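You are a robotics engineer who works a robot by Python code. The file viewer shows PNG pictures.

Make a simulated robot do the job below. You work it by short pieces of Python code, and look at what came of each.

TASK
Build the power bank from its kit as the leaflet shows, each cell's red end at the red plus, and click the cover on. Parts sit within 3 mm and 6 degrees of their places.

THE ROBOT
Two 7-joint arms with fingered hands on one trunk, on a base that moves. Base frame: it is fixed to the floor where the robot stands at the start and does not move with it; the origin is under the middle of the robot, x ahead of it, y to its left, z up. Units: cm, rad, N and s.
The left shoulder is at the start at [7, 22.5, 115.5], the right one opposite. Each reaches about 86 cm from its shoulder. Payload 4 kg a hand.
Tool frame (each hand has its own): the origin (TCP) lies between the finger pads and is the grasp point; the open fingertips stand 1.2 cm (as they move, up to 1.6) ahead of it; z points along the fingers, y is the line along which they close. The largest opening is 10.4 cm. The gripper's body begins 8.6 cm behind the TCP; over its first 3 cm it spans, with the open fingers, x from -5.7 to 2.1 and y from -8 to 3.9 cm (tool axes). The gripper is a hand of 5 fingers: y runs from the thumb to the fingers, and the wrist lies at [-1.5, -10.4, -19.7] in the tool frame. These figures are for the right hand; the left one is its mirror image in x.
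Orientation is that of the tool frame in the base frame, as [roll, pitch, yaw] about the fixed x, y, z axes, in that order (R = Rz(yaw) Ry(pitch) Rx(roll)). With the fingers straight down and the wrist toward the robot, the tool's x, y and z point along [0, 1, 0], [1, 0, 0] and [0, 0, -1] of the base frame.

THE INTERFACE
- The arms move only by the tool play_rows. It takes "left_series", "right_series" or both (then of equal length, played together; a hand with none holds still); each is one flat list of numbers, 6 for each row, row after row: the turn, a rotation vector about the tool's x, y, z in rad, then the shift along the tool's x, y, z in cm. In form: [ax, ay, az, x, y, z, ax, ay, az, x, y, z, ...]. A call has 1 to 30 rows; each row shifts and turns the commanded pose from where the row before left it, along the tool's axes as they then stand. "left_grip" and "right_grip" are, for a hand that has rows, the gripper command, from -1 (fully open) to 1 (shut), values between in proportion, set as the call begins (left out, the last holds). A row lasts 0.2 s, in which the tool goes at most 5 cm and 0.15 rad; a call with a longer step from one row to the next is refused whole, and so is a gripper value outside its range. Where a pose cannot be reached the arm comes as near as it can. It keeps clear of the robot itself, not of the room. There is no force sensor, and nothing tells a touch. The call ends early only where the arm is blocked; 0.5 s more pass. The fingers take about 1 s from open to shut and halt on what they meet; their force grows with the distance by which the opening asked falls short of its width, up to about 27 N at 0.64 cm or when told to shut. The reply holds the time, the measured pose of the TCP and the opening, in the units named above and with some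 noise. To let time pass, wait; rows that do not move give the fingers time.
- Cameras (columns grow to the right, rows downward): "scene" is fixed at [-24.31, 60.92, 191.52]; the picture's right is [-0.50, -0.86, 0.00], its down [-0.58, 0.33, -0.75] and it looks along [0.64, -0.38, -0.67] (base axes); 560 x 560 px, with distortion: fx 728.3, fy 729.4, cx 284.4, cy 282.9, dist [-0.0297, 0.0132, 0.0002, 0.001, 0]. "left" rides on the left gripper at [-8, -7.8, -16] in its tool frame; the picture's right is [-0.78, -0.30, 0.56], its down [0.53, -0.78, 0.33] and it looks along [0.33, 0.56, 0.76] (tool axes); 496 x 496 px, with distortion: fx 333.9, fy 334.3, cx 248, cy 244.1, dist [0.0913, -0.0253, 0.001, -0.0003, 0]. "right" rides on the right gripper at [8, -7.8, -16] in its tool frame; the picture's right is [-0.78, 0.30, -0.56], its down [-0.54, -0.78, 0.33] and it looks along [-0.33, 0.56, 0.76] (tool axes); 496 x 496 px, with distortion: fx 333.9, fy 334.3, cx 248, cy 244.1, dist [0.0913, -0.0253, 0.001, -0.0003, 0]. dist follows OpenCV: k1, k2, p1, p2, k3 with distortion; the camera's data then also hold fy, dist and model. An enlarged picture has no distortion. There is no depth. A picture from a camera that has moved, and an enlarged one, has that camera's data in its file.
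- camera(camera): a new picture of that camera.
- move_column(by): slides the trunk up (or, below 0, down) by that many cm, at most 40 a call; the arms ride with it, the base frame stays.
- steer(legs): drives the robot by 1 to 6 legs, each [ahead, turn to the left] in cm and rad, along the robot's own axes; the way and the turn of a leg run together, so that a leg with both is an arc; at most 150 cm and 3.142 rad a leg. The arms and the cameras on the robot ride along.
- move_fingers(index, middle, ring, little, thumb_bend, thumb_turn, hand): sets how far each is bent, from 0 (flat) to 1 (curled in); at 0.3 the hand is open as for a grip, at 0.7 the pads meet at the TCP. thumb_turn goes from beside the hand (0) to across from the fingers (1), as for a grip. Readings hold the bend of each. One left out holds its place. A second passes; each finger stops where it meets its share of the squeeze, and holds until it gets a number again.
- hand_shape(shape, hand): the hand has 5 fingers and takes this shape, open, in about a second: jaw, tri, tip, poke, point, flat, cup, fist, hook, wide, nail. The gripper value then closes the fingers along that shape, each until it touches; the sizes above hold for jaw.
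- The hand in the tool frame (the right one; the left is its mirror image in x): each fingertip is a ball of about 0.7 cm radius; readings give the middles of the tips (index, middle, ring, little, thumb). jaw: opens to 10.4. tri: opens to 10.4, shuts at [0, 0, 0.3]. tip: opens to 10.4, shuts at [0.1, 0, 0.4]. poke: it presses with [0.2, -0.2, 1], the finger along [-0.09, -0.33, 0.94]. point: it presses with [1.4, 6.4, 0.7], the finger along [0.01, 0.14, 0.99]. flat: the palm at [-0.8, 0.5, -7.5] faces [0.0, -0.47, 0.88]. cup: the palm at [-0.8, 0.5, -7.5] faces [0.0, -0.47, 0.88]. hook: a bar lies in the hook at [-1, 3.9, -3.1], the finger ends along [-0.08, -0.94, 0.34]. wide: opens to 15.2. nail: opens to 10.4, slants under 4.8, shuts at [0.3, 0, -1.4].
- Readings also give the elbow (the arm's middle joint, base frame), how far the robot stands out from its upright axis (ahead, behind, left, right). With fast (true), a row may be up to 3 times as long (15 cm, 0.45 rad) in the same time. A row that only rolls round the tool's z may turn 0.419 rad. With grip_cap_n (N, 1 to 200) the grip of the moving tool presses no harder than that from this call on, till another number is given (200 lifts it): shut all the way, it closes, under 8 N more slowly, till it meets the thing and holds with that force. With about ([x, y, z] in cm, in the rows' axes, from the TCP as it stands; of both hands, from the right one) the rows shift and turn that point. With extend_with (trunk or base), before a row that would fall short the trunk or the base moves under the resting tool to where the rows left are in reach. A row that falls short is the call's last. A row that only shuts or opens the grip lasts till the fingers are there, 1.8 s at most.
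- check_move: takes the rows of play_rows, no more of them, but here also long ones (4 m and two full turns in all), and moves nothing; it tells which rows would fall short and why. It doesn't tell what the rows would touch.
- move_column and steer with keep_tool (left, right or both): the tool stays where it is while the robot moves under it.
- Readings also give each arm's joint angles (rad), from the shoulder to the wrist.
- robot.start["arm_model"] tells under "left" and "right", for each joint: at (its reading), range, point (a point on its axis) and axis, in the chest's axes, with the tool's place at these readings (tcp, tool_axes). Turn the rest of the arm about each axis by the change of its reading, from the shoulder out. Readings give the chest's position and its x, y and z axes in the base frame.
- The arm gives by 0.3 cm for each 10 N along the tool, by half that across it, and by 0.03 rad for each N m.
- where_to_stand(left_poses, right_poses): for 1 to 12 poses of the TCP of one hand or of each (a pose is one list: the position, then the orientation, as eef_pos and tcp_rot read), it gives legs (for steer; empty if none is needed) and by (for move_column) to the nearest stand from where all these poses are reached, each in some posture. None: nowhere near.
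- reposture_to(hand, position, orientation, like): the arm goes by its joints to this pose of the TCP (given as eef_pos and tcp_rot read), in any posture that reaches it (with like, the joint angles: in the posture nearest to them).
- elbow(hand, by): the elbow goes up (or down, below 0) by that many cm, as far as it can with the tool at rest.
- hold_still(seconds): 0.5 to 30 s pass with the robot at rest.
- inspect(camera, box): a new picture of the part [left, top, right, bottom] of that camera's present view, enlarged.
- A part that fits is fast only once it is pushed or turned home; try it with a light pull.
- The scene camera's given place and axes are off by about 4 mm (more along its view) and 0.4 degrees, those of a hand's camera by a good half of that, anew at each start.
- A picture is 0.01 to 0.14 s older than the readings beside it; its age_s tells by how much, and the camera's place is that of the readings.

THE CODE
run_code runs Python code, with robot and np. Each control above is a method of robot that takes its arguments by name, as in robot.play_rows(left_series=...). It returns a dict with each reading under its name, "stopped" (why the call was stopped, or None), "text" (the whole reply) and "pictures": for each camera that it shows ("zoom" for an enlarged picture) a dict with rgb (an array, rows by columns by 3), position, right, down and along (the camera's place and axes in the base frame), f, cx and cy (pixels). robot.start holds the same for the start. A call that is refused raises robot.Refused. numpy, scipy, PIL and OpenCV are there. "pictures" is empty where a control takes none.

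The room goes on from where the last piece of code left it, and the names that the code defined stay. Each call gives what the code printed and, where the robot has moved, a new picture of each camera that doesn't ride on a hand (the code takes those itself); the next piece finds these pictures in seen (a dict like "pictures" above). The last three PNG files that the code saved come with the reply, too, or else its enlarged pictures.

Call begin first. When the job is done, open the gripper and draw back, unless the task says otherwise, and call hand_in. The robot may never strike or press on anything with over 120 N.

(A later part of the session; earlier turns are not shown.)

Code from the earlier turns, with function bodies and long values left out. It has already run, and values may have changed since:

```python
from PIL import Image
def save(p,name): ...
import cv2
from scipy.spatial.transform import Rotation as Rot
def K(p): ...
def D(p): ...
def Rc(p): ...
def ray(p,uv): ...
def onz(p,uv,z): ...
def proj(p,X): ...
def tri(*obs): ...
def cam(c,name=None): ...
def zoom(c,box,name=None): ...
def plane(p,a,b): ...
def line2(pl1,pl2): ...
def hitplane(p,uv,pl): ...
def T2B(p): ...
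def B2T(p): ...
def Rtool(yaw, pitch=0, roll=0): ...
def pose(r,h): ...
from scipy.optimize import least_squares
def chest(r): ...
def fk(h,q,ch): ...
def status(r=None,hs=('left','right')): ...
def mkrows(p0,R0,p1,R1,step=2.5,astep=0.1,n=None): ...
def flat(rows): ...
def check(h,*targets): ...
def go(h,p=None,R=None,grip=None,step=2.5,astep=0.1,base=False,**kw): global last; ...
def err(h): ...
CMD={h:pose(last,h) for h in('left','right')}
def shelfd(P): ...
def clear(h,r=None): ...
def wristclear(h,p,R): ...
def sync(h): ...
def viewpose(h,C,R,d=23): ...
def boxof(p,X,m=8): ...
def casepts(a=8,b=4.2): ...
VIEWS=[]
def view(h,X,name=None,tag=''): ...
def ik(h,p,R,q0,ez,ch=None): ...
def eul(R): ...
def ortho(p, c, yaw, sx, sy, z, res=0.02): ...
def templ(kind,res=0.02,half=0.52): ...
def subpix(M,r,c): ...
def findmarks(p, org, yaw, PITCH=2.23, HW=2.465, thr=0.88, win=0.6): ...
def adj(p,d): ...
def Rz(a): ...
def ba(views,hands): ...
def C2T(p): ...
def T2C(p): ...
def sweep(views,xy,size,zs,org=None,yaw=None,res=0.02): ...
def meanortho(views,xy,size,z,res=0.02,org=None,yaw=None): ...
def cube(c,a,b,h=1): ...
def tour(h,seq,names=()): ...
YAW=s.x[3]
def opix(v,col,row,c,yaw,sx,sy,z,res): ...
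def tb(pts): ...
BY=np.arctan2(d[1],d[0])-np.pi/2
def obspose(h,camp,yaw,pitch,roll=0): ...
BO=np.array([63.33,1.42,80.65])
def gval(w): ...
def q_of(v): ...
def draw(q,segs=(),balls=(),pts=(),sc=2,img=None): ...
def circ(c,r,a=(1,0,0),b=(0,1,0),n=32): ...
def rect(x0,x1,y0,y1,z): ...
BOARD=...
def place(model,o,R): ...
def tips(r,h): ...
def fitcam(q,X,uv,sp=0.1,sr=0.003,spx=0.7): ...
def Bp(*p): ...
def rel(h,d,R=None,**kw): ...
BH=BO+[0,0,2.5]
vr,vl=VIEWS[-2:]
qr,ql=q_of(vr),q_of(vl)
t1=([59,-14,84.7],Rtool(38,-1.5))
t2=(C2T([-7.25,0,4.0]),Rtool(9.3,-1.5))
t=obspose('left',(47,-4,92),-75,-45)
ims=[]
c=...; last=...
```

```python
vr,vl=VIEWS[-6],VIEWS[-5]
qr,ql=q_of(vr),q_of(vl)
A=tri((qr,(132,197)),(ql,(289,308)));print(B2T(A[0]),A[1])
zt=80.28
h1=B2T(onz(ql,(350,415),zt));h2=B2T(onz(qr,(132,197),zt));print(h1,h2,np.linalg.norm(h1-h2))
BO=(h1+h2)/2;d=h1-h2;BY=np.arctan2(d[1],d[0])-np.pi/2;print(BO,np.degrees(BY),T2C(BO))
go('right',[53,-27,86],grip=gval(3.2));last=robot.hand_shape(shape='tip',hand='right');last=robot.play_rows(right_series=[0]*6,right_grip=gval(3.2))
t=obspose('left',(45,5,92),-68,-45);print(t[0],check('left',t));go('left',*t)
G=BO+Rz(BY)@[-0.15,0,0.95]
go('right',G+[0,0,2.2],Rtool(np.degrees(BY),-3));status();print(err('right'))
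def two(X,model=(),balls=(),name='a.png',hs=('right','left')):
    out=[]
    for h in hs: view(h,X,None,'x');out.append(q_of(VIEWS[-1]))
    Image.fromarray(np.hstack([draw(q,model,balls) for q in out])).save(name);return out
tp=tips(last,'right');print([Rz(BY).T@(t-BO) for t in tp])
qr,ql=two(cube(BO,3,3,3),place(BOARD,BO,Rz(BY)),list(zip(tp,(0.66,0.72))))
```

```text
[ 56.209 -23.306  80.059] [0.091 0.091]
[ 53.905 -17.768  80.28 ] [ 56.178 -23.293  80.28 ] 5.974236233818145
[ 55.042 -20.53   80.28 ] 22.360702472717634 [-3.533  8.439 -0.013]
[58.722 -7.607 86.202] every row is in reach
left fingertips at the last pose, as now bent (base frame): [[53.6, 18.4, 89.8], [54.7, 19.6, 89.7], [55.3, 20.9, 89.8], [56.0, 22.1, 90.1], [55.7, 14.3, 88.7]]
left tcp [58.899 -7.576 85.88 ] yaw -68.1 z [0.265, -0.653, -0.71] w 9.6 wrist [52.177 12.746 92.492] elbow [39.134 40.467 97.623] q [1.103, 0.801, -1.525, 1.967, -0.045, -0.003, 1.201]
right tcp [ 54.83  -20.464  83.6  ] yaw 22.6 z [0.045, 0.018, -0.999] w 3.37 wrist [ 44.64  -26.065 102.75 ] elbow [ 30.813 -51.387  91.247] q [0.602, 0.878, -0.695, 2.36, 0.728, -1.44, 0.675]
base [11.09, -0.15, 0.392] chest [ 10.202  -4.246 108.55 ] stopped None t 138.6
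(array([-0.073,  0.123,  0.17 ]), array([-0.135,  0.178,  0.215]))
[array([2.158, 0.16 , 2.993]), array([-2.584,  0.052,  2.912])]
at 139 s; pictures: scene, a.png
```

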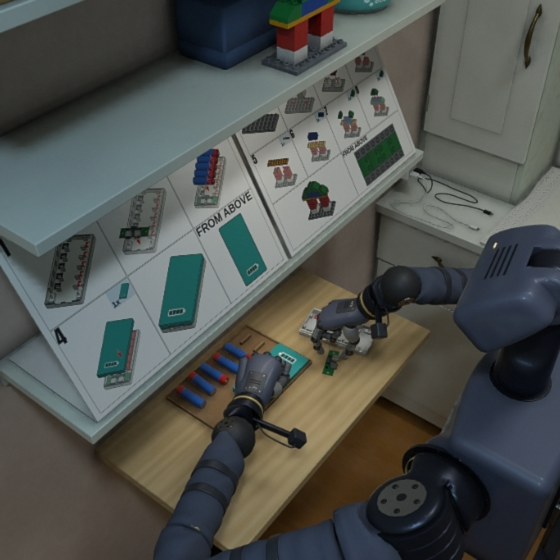

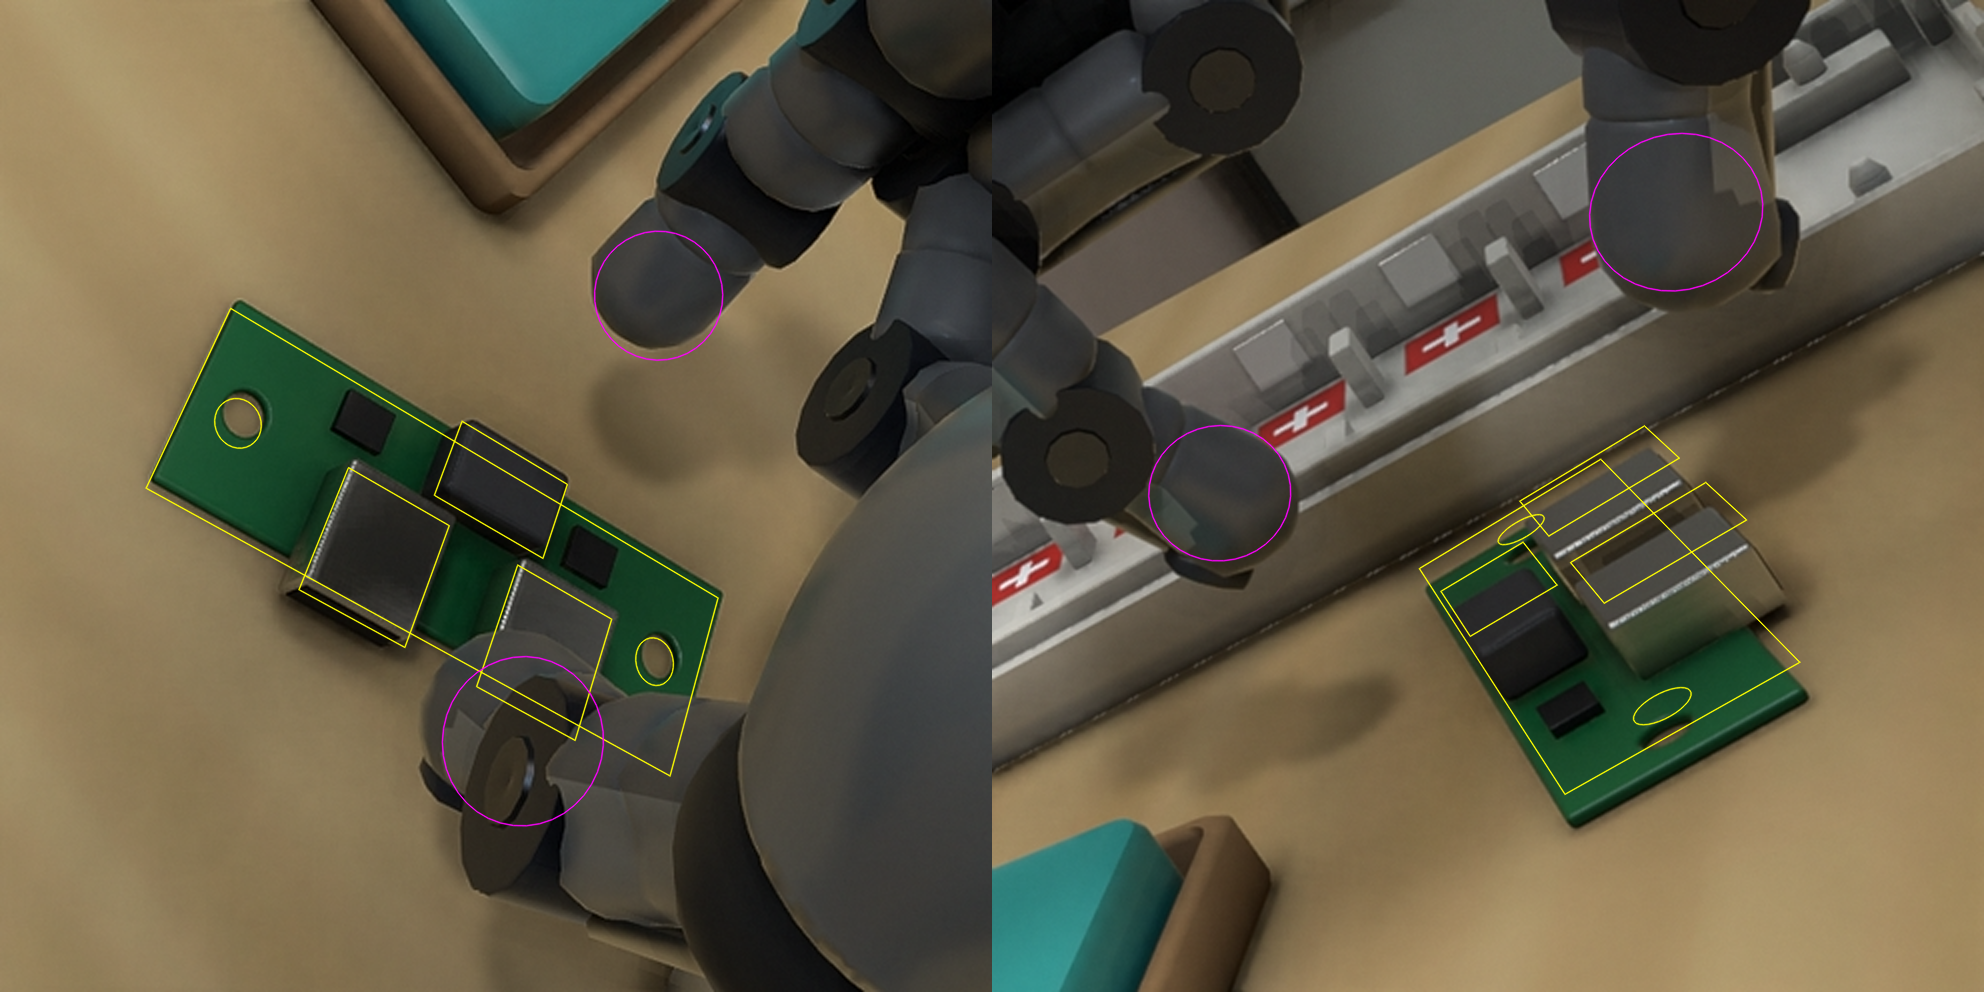

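```python
def fitobj(obs,o0,R0,sp=0.1,sr=0.003,spx=0.7,tilt=0.002,op=1.0):
    # obs: list of (q, model pts, pixels); returns object pose and corrected cameras
    def f(x):
        R=Rot.from_rotvec(x[3:6]).as_matrix()@R0;res=[x[:3]/op,x[3:5]/tilt,[x[5]/0.3]]
        for j,(q,X,uv) in enumerate(obs):
            e=x[6+6*j:12+6*j];res+=[(proj(adj(q,e),[T2B(o0+x[:3]+R@np.array(p,float)) for p in X])-np.array(uv,float)).ravel()/spx,e[:3]/sp,e[3:]/sr]
        return np.concatenate(res)
    s=least_squares(f,np.zeros(6+6*len(obs)),x_scale='jac');x=s.x
    print('fit chi2 %.1f n %d'%(2*s.cost,len(s.fun)-len(x)))
    return o0+x[:3],Rot.from_rotvec(x[3:6]).as_matrix()@R0,[adj(o[0],x[6+6*j:12+6*j]) for j,o in enumerate(obs)]
def h2(L,off=0): return [((c-off+0.5)/2-0.5,(r+0.5)/2-0.5) for c,r in L]
c1,c2,c3,hL,hR=(1.075,3.38,0),(1.075,-3.38,0),(-1.075,3.38,0),(0,2.79,0),(0,-2.79,0)
pb,pf=(-0.12,1.73,0.66),(-1.49,1.73,0.66)
o,R,(qr2,ql2)=fitobj([(qr,[c1,c3,c2,hL,hR],h2([(238,301),(151,484),(722,593),(244,414),(659,656)])),(ql,[c1,c3,c2,hL,pb,pf],h2([(1573,820),(1808,692),(1426,590),(1667,733),(1609,629),(1750,547)],992))],BO,Rz(BY))
BO=o;BY=np.arctan2(R[1,0],R[0,0]);print(BO,np.degrees(BY))
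TP=[]
for a,b in zip(h2([(657,283),(503,712)]),h2([(1228,497),(1690,222)],992)):
    X,e=tri((qr2,a),(ql2,b));TP.append(B2T(X));print(Rz(BY).T@(B2T(X)-BO),e)
Image.fromarray(np.hstack([draw(q,place(BOARD,BO,Rz(BY)),list(zip(TP,(0.68,0.75)))) for q in(qr2,ql2)])).save('a.png')
```

```text
fit chi2 25.1 n 22
[ 55.104 -20.522  80.171] 22.270663694238184
[2.018 0.386 3.231] [0.004 0.004]
[-2.648  0.494  3.155] [0.028 0.028]
at 139 s; pictures: a.png
```

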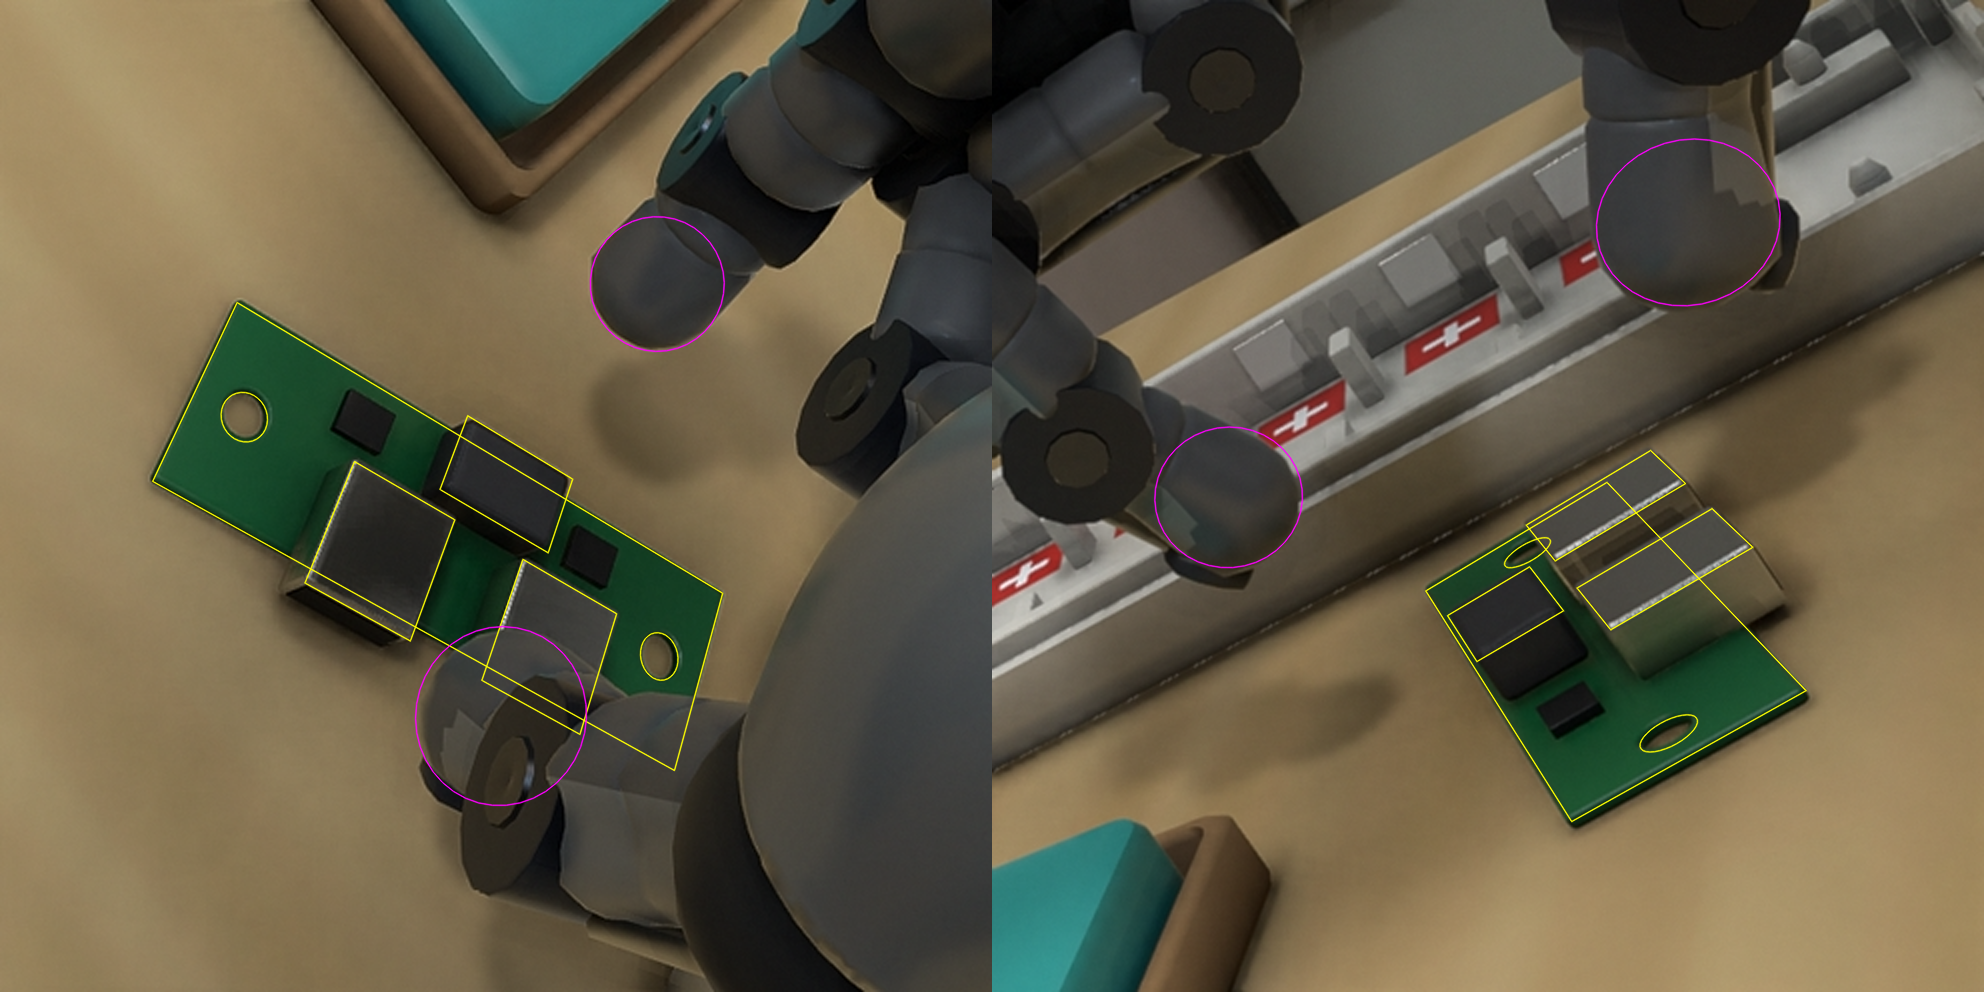

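```python
rel('right',Rz(BY)@[0.3,-0.44,-0.8],Rtool(np.degrees(BY)+0.6,-1.7),step=0.8);rel('right',[0,0,-1.6],step=0.5)
status(hs=['right']);print(err('right'),last['right_fingertips'])
qr,ql=two(cube(BO,2.7,2.7,1.5),place(BOARD,BO,Rz(BY)),[(Bp(2.32,0,0.78),0.68),(Bp(-2.35,0,0.81),0.75)])
```

```text
right tcp [ 55.226 -20.76   81.2  ] yaw 23.1 z [0.023, 0.014, -1.0] w 3.41 wrist [ 45.617 -26.41  100.637] elbow [ 30.057 -51.415  90.767] q [0.564, 0.88, -0.714, 2.307, 0.709, -1.379, 0.641]
base [11.09, -0.15, 0.392] chest [ 10.135  -4.25  108.56 ] stopped None t 140.5
(array([-0.121,  0.121,  0.17 ]), array([0.142, 0.252, 0.221])) [[0.01, 2.31, 0.44], [-1.01, -0.43, -4.7], [-2.48, -0.72, -5.53], [-3.66, -0.86, -6.12], [-0.08, -2.43, 0.29]]
at 141 s; pictures: scene, a.png
```

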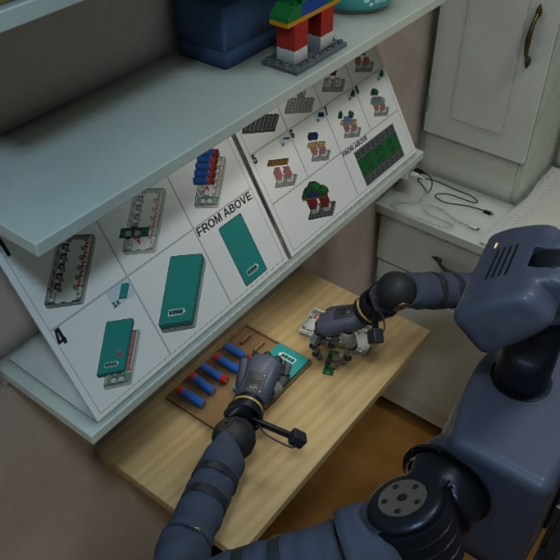

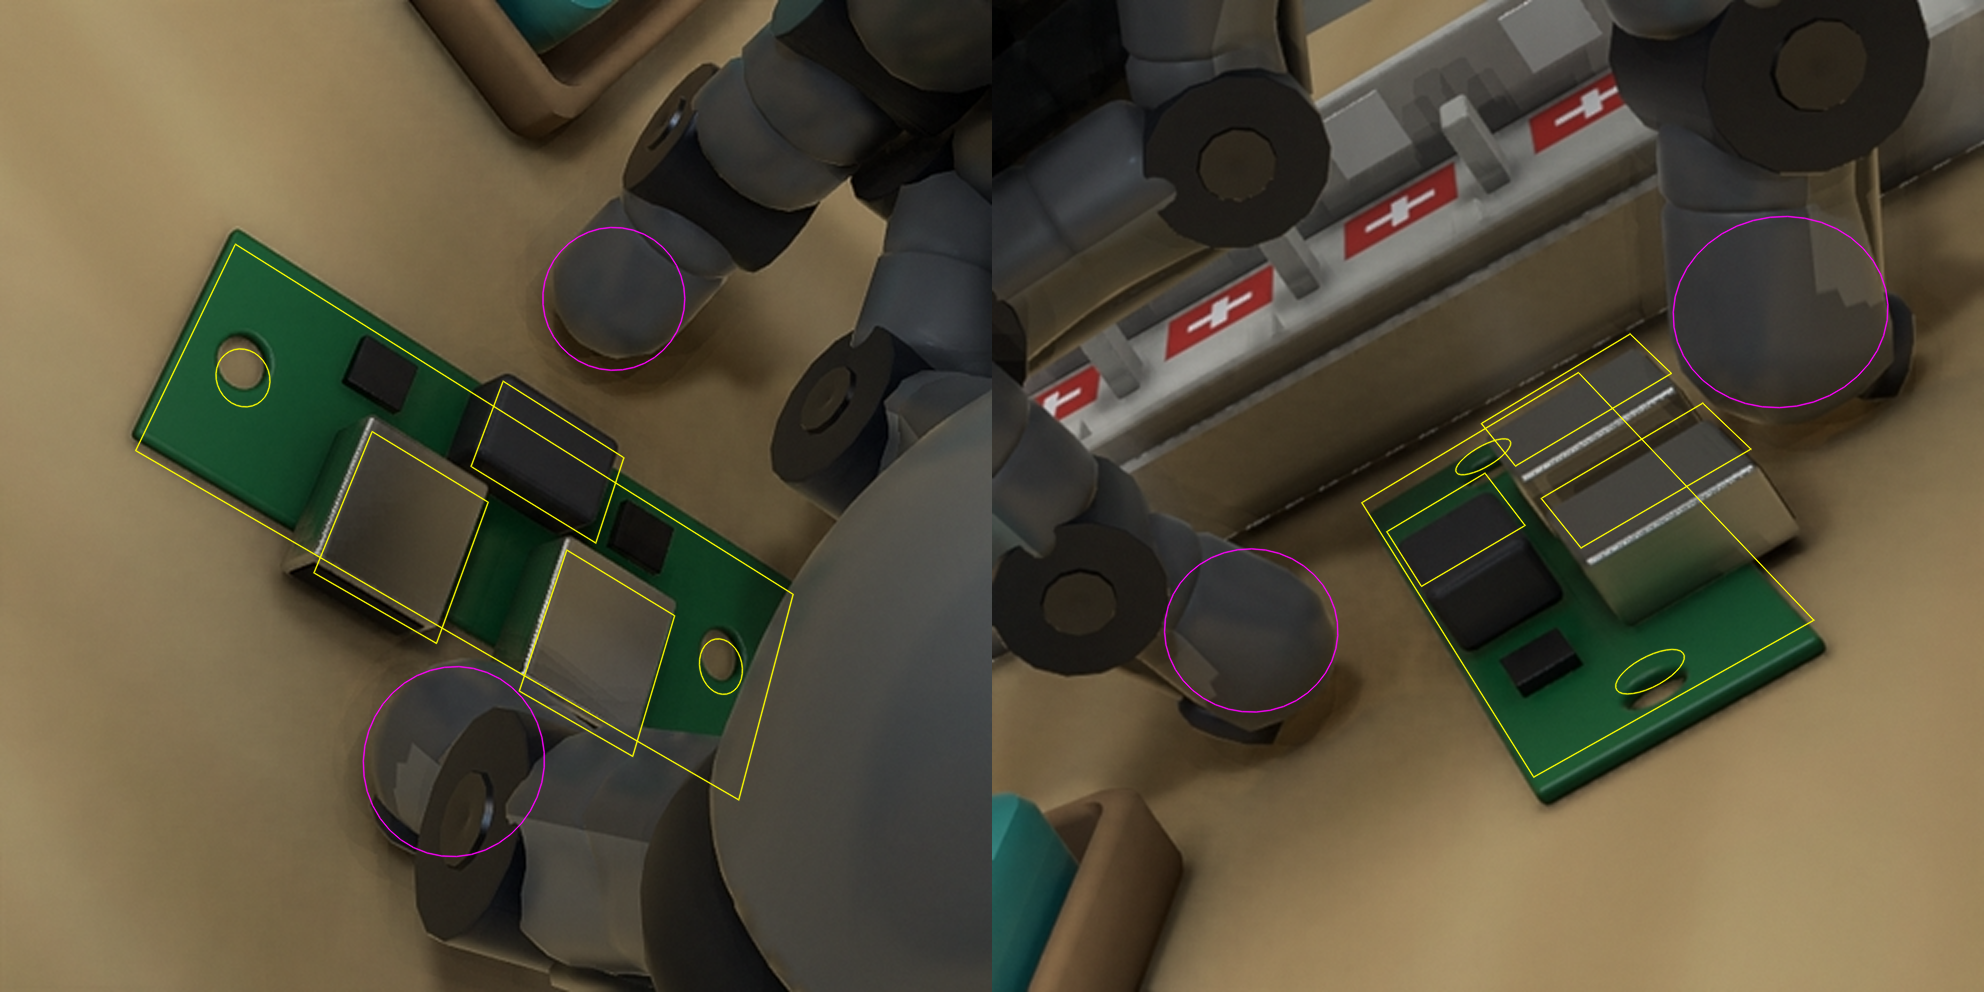

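```python
bx=boxof(VIEWS[-1]['p'],cube(BO,2.7,2.7,1.5))
def gray(z): return cv2.GaussianBlur(z['rgb'].mean(2).astype(np.float32),(0,0),1)
def track(g0,g1,c,r,hs=30,w=40):
    c0,c1=max(c-hs,0),min(c+hs,g0.shape[1]);r0,r1=max(r-hs,0),min(r+hs,g0.shape[0]);t=g0[r0:r1,c0:c1]
    P=cv2.copyMakeBorder(g1,w,w,w,w,cv2.BORDER_REPLICATE)[r0:r1+2*w,c0:c1+2*w];M=cv2.matchTemplate(P,t,cv2.TM_CCOEFF_NORMED)
    a,b=np.unravel_index(M.argmax(),M.shape);a,b=subpix(M,a,b);return np.array([b-w,a-w]).round(1)
g0=gray(zoom('left',bx))
for i in range(4):
    rel('right',[0,0,-0.1]);z=zoom('left',bx);g=gray(z)
    print(i,'index joint',track(g0,g,45,300),'index nail',track(g0,g,118,352,22),'thumb joint',track(g0,g,412,35),'thumb nail',track(g0,g,445,175,25),'board',track(g0,g,330,345),err('right')[0])
save(z,'a.png')
```

```text
0 index joint [ 2.8 -5.4] index nail [ 3.3 -5.3] thumb joint [-5.   1.4] thumb nail [-2.  -0.1] board [-1.2 -1.1] [-0.079  0.298  0.34 ]
1 index joint [ 4.8 -3.1] index nail [ 5. -3.] thumb joint [-2.1  1.5] thumb nail [-2.3  0.7] board [-1.8  0.2] [-0.116  0.314  0.4  ]
2 index joint [ 2.5 -2.1] index nail [ 3.  -2.1] thumb joint [-3.4  1.7] thumb nail [-2.1  0.6] board [-1.7  0.2] [-0.062  0.313  0.51 ]
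3 index joint [3.6 2.1] index nail [3.6 2. ] thumb joint [1.1 2.5] thumb nail [-1.7  2.8] board [-1.9  2.1] [-0.042  0.283  0.51 ]
at 143 s; pictures: scene, a.png
```

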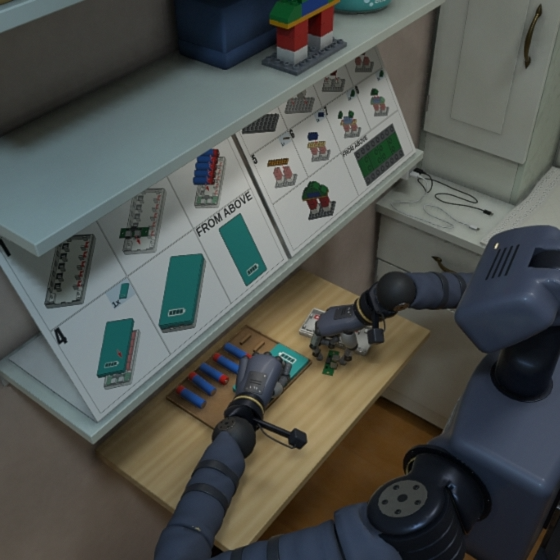

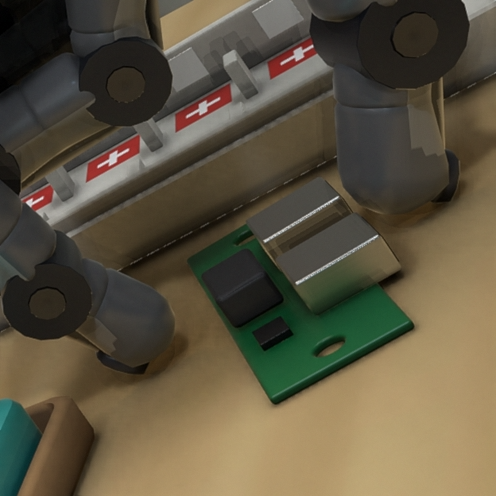

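```python
g0=g
for i in range(5):
    rel('right',[0,0,0.15]);z=zoom('left',bx);g=gray(z);b=track(g0,g,330,345)
    print(i,'cmd z %.2f'%B2T(CMD['right'][0])[2],'index joint',track(g0,g,45,300)-b,'index nail',track(g0,g,118,352,22)-b,'thumb joint',track(g0,g,412,35)-b,'thumb nail',track(g0,g,445,175,25)-b,'mid',track(g0,g,125,85)-b,b,err('right')[0])
qr,ql=two(cube(BO,2.7,2.7,1.5))
```

```text
0 cmd z 80.78 index joint [-0.2 -2.4] index nail [ 0.  -2.4] thumb joint [-3.5  0.8] thumb nail [0.3 0. ] mid [-0.2 -2.8] [-1.1 -2.2] [-0.041  0.26   0.4  ]
1 cmd z 80.93 index joint [-2.9 -3.1] index nail [-2.7 -2.7] thumb joint [-6.1  1.4] thumb nail [-1.1  0.2] mid [-2.7 -3.8] [ 2.6 -3.2] [-0.197  0.25   0.3  ]
2 cmd z 81.08 index joint [-4.1 -5.3] index nail [-4.1 -5. ] thumb joint [-9.1  2.2] thumb nail [-1.3  0. ] mid [-3.8 -5.8] [ 3.1 -2.9] [-0.173  0.229  0.18 ]
3 cmd z 81.23 index joint [-1.5 -8.3] index nail [-1.5 -7.8] thumb joint [  5.3 -11.1] thumb nail [ 16.3 -14.1] mid [-1.1 -9. ] [ 2.5 -3.8] [-0.195  0.151  0.15 ]
4 cmd z 81.38 index joint [ 1.1 -6.9] index nail [ 1.  -6.5] thumb joint [ 12.4 -16.7] thumb nail [ 17.1 -16.7] mid [ 1.4 -8. ] [ 3.7 -4.2] [-0.216  0.128 -0.04 ]
at 146 s; pictures: scene, a.png
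```

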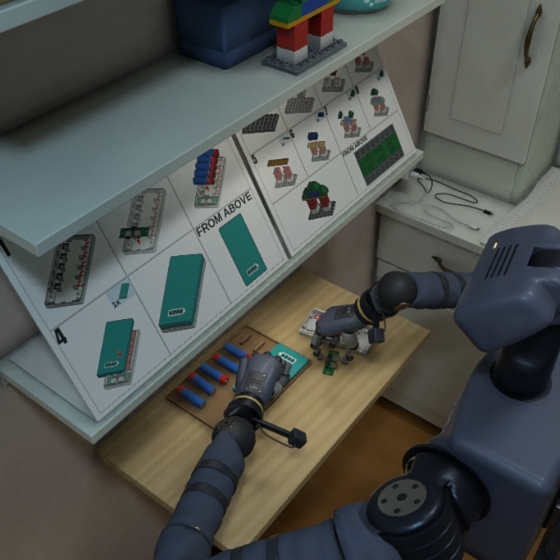

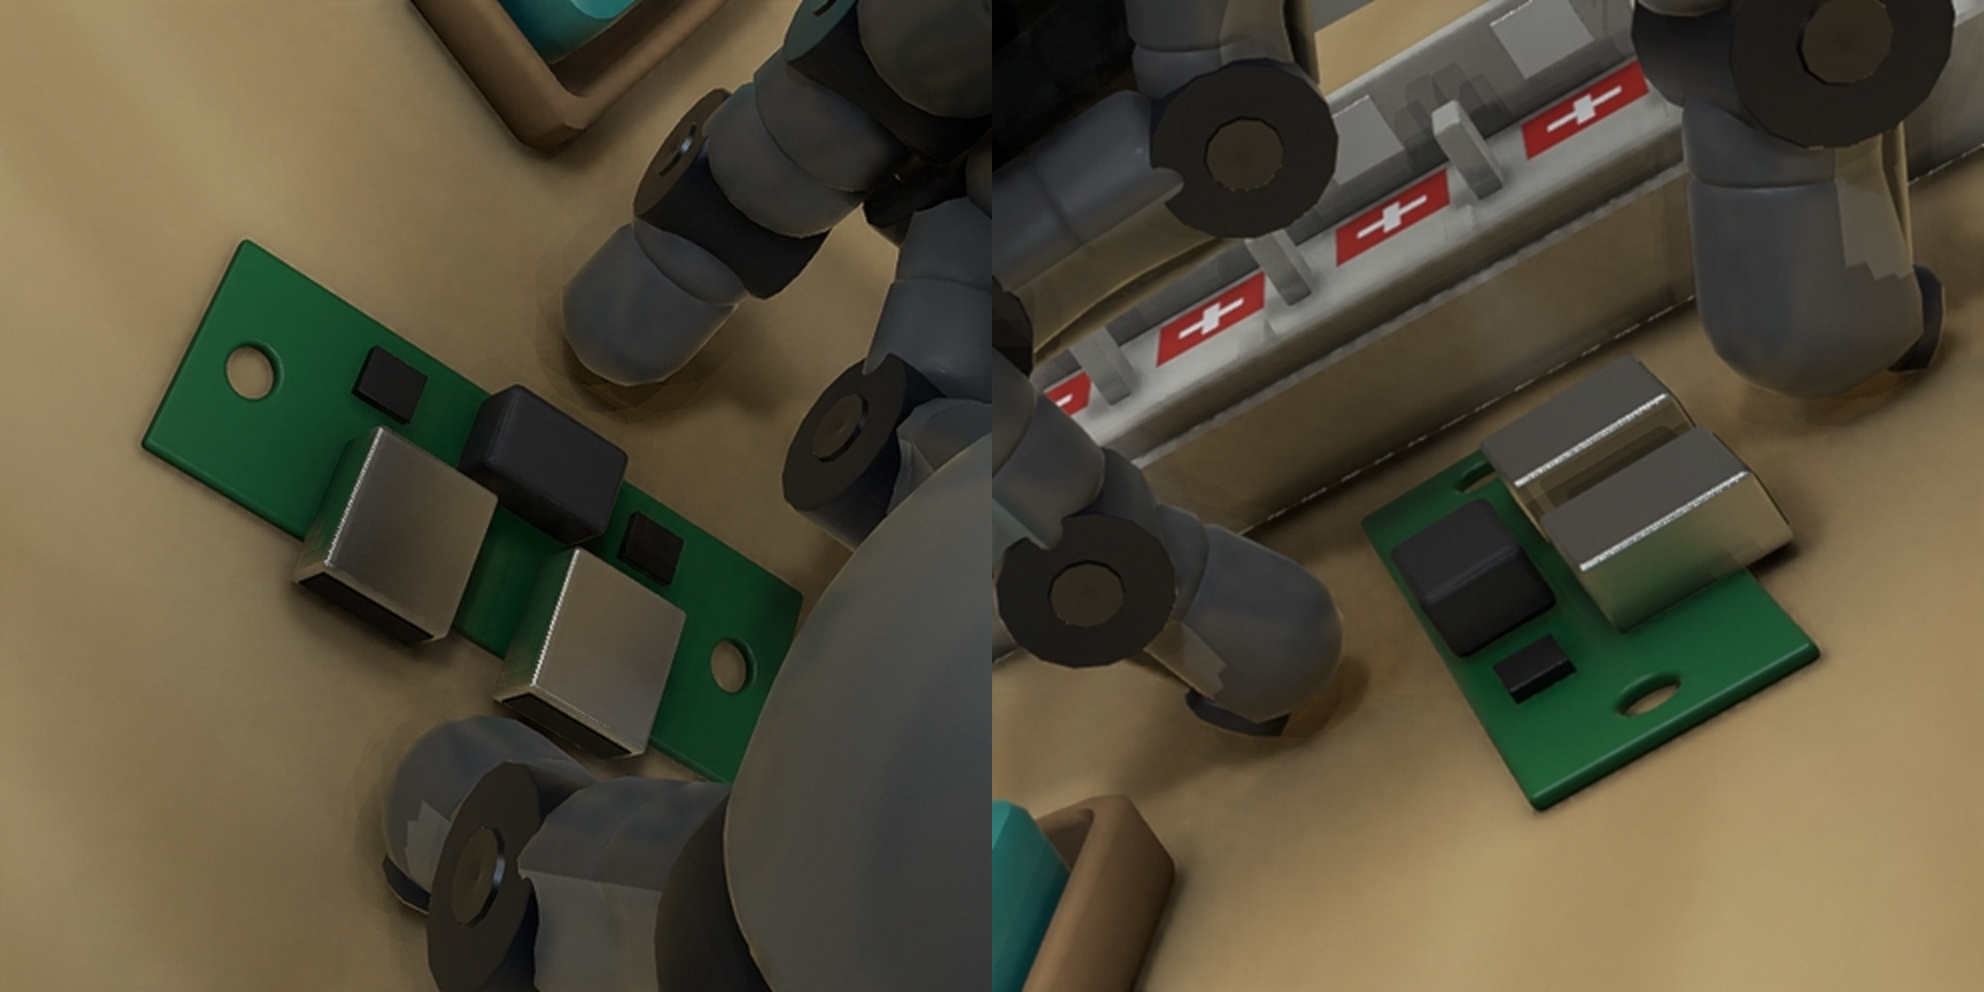

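```python
o,R,(qr2,ql2)=fitobj([(qr,[c1,c3,c2,hL,hR,pb,pf],h2([(245,240),(143,443),(802,595),(254,371),(733,665),(380,427),(325,561)])),(ql,[c1,c3,c2,hL,pb,pf],h2([(1537,803),(1818,647),(1363,522),(1648,693),(1583,569),(1744,474)],992))],BO,Rz(BY))
print(o,np.degrees(np.arctan2(R[1,0],R[0,0])))
TP=[]
for a,b in zip(h2([(630,317),(477,808)]),h2([(1260,640),(1812,295)],992)):
    X,e=tri((qr2,a),(ql2,b));TP.append(B2T(X));print(R.T@(B2T(X)-o),e)
print([R.T@(t-o) for t in tips(last,'right')],last['right_fingertips'],last['right_width'])
Image.fromarray(np.hstack([draw(q,place(BOARD+[rect(-1.075,1.075,-3.38,3.38,-0.16)],o,R),list(zip(TP,(0.68,0.75)))) for q in(qr2,ql2)])).save('a.png')
```

```text
fit chi2 74.0 n 26
[ 55.202 -20.533  80.053] 22.098337380426596
[ 2.2   -0.156  0.765] [0.022 0.022]
[-2.73  -0.273  0.85 ] [0.013 0.013]
[array([ 2.171, -0.133,  0.913]), array([-2.76 , -0.299,  0.96 ])] [[0.01, 2.31, 0.44], [-1.01, -0.43, -4.7], [-2.48, -0.72, -5.53], [-3.66, -0.86, -6.12], [-0.08, -2.62, 0.25]] 3.49
at 146 s; pictures: a.png
```

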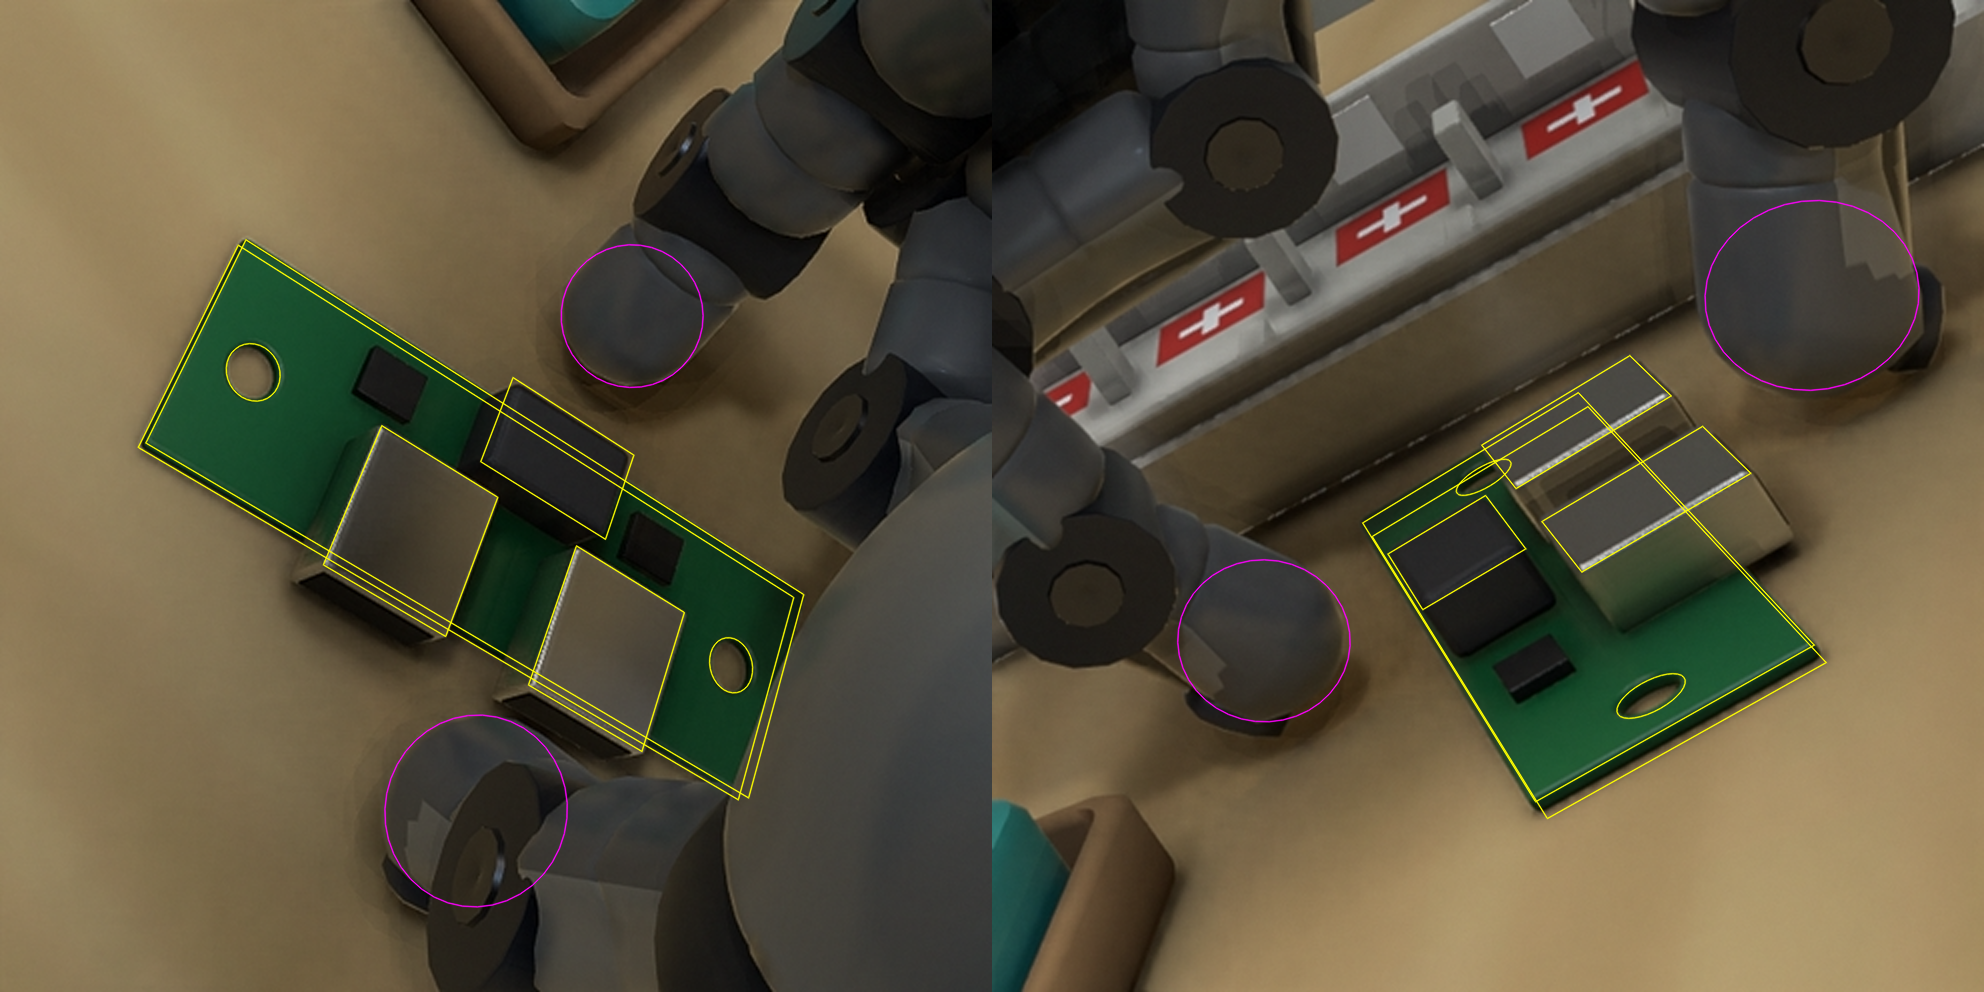

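```python
BO=np.array([55.15,-20.53,80.12]);BY=np.radians(22.2)
rel('right',Rz(BY)@[0.1,0.2,0.4]);rel('right',[0,0,-0.45])
last=robot.play_rows(right_series=[0]*6,right_grip=1,grip_cap_n=4);print(last['right_width'],last['right_fingertips'],last['clock'])
last=robot.play_rows(right_series=[0]*12);print(last['right_width'],last['right_fingertips'],err('right'))
z0=zoom('left',bx)
rel('right',[0,0,-0.6],step=0.2);print(last['right_width'],last['right_fingertips'],err('right'))
z1=zoom('left',bx)
rel('right',[0,0,1.1],step=0.4);print(last['right_width'],last['right_fingertips'],err('right'))
z2=zoom('left',bx)
last=robot.hold_still(seconds=4);print(last['right_width'],last['right_fingertips'],err('right'),last['clock'])
z3=zoom('left',bx)
Image.fromarray(np.vstack([np.hstack([z0['rgb'],z1['rgb']]),np.hstack([z2['rgb'],z3['rgb']])])).resize((1488,1488),Image.LANCZOS).save('a.png')
```

```text
2.07 [[0.09, 1.47, 0.45], [-0.84, -0.41, -5.04], [-2.56, -0.63, -5.85], [-3.61, -0.79, -6.52], [0.0, -1.9, 0.3]] 147.9
1.94 [[0.0, 1.51, 0.35], [-0.77, -0.32, -5.37], [-2.37, -0.6, -6.23], [-3.57, -0.74, -6.68], [0.0, -1.9, 0.3]] (array([-0.222,  0.085, -0.09 ]), array([0.134, 0.124, 0.106]))
1.94 [[0.0, 1.51, 0.35], [-0.84, -0.29, -5.5], [-2.37, -0.6, -6.23], [-3.62, -0.64, -6.77], [-0.12, -2.01, 0.31]] (array([-0.253,  0.141,  0.48 ]), array([0.029, 0.079, 0.106]))
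1.92 [[0.0, 1.51, 0.35], [-0.84, -0.29, -5.5], [-2.37, -0.6, -6.23], [-3.62, -0.64, -6.77], [-0.03, -1.86, 0.32]] (array([-0.139,  0.104,  0.07 ]), array([0.134, 0.124, 0.106]))
1.92 [[0.0, 1.51, 0.35], [-0.84, -0.29, -5.5], [-2.37, -0.6, -6.23], [-3.62, -0.64, -6.77], [-0.03, -1.86, 0.32]] (array([-0.135,  0.113,  0.07 ]), array([0.134, 0.124, 0.106])) 154.6
at 155 s; pictures: scene, a.png
```

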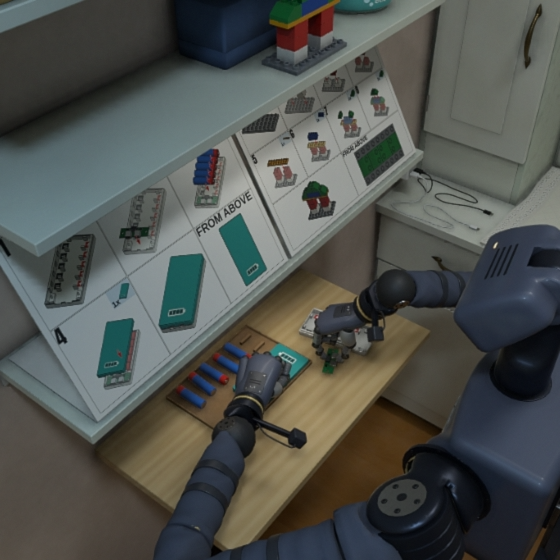

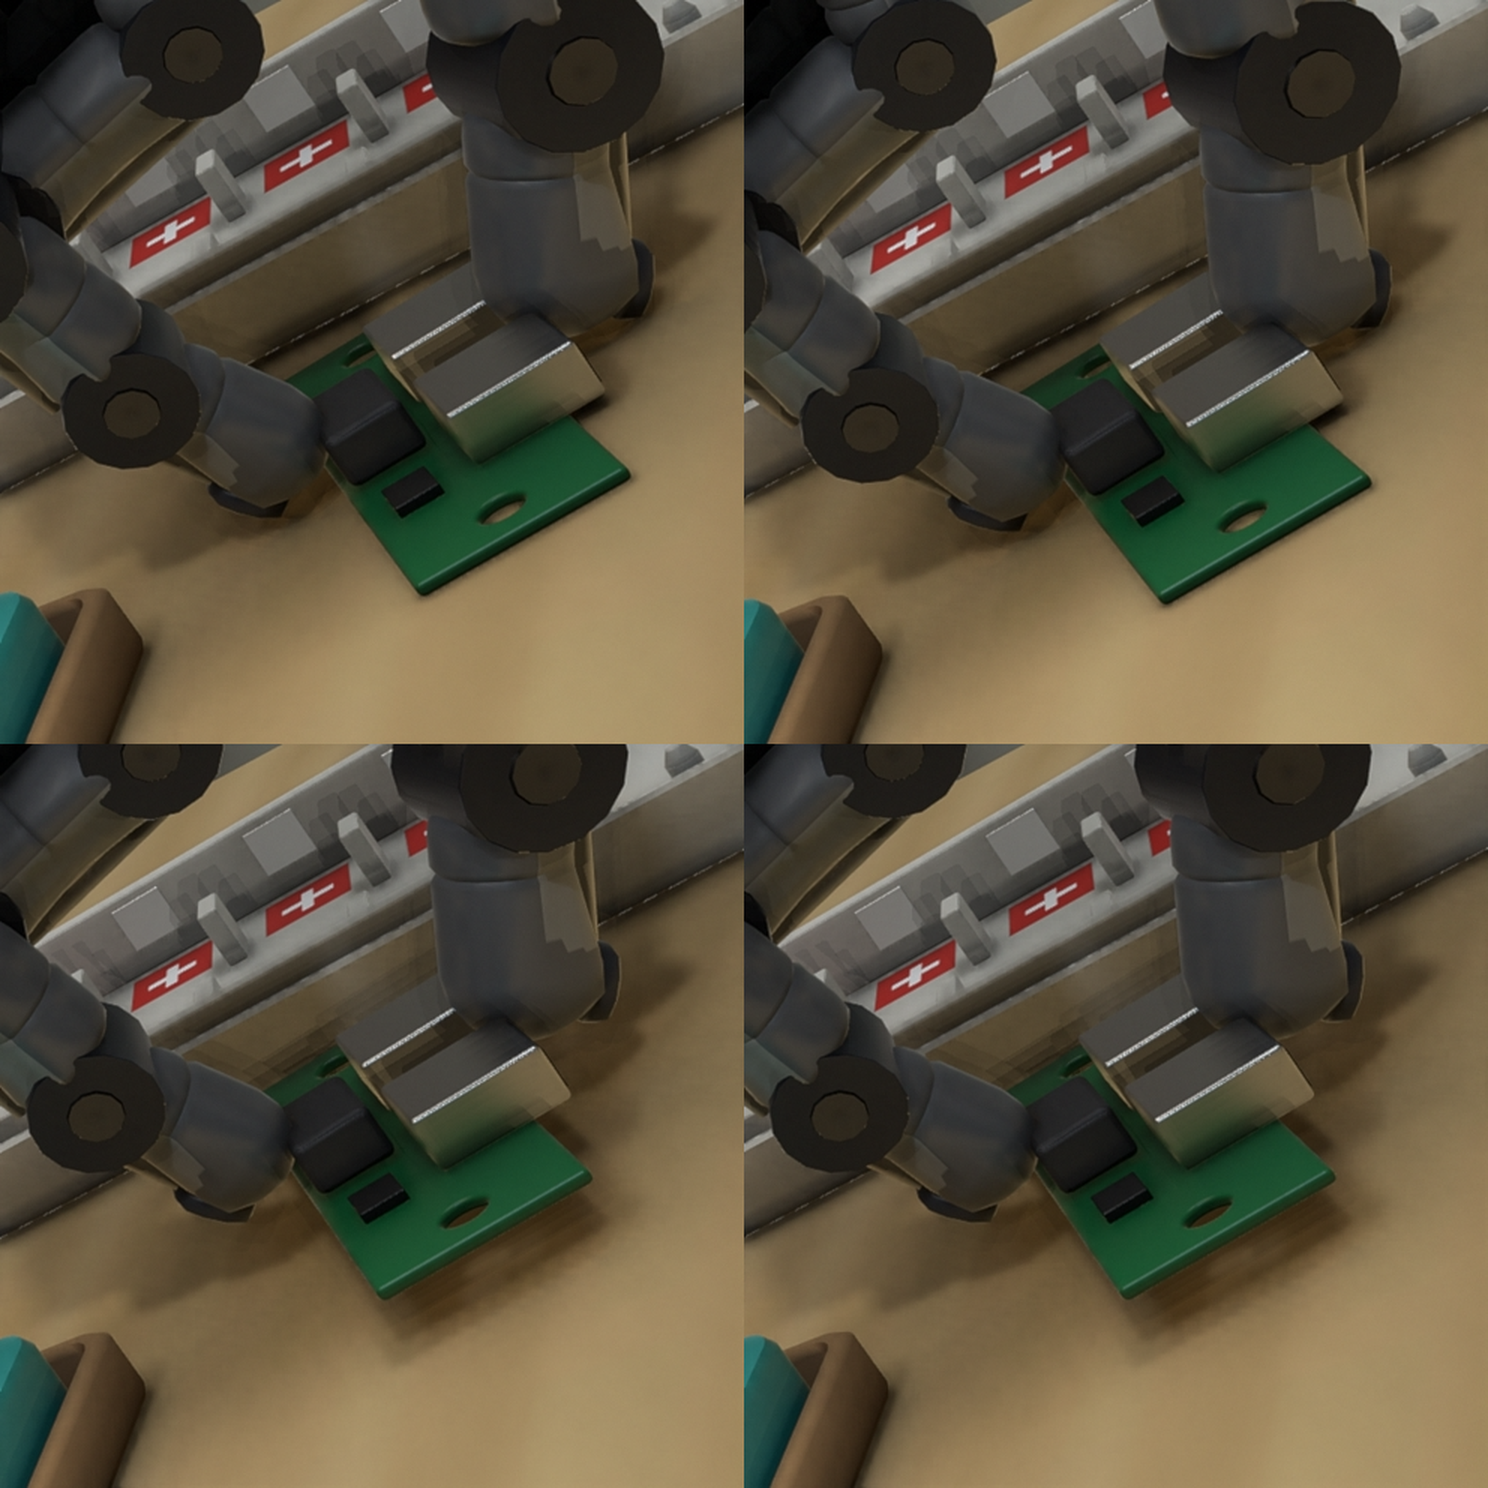

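```python
print(track(gray(z2),gray(z3),310,312),track(gray(z2),gray(z3),65,248))
def inhand(): return gray(zoom('right',[90,210,260,380]))
h0=inhand()
dY=YAW-BY
p0,R0=CMD['right'];R1=Rz(dY)@R0
piv=T2B(BO+[0,0,0.6]);tgt=C2T([-7.33,8.44,0]);tgt[2]=BO[2]+0.6
p1=T2B(tgt)+Rz(dY)@(p0-piv)
go('right',p1,R1,base=True,step=0.7,astep=0.035);status(hs=['right']);print(last['right_fingertips'])
z=zoom('right',[90,210,260,380],'b.png');h1=gray(z)
print(track(h0,h1,90,190),track(h0,h1,200,300))
```

```text
[-0.9 -0.1] [-0.5 -0.3]
right tcp [ 51.358 -21.353  81.76 ] yaw 12.4 z [0.033, 0.005, -0.999] w 1.87 wrist [ 40.881 -25.157 101.208] elbow [ 28.992 -51.73   90.378] q [0.503, 0.895, -0.721, 2.475, 0.557, -1.546, 0.89]
base [11.09, -0.15, 0.392] chest [ 10.373  -4.252 108.64 ] stopped None t 156.2
[[0.13, 1.6, 0.41], [-0.84, -0.29, -5.5], [-2.37, -0.6, -6.23], [-3.62, -0.64, -6.77], [-0.03, -1.86, 0.32]]
[ 30.4 -25.3] [-24.9  22.7]
at 156 s; pictures: scene, b.png
```

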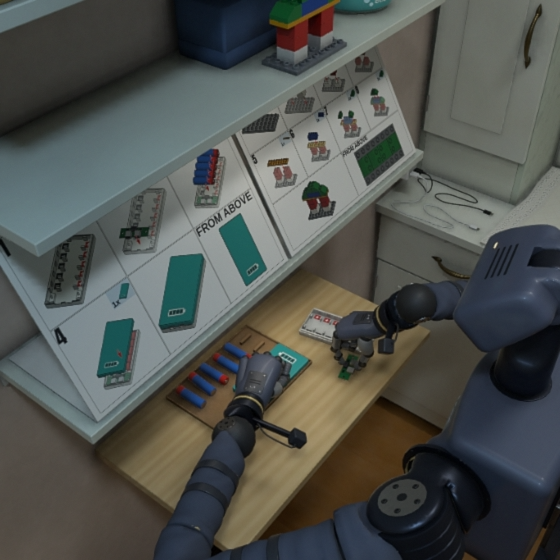

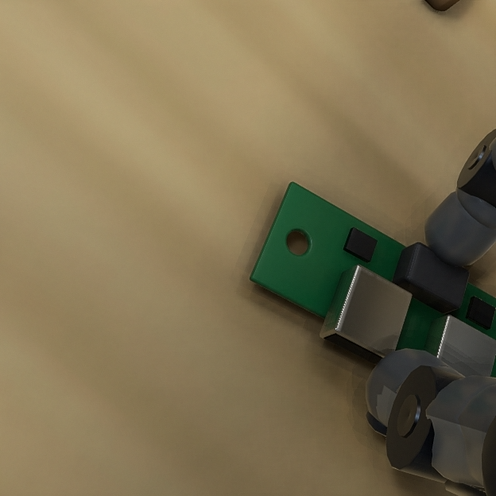

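```python
print(track(h0,h1,300,243),track(h0,h1,360,250),track(h0,h1,345,310),track(h0,h1,440,240))
qr,ql=two(cube(tgt-[0,0,0.3],3,3,1.5))
```

```text
[-1.3 -0.3] [-0.5 -0.3] [ 1.  -0.6] [-1.3 -2.2]
at 156 s; pictures: a.png
```

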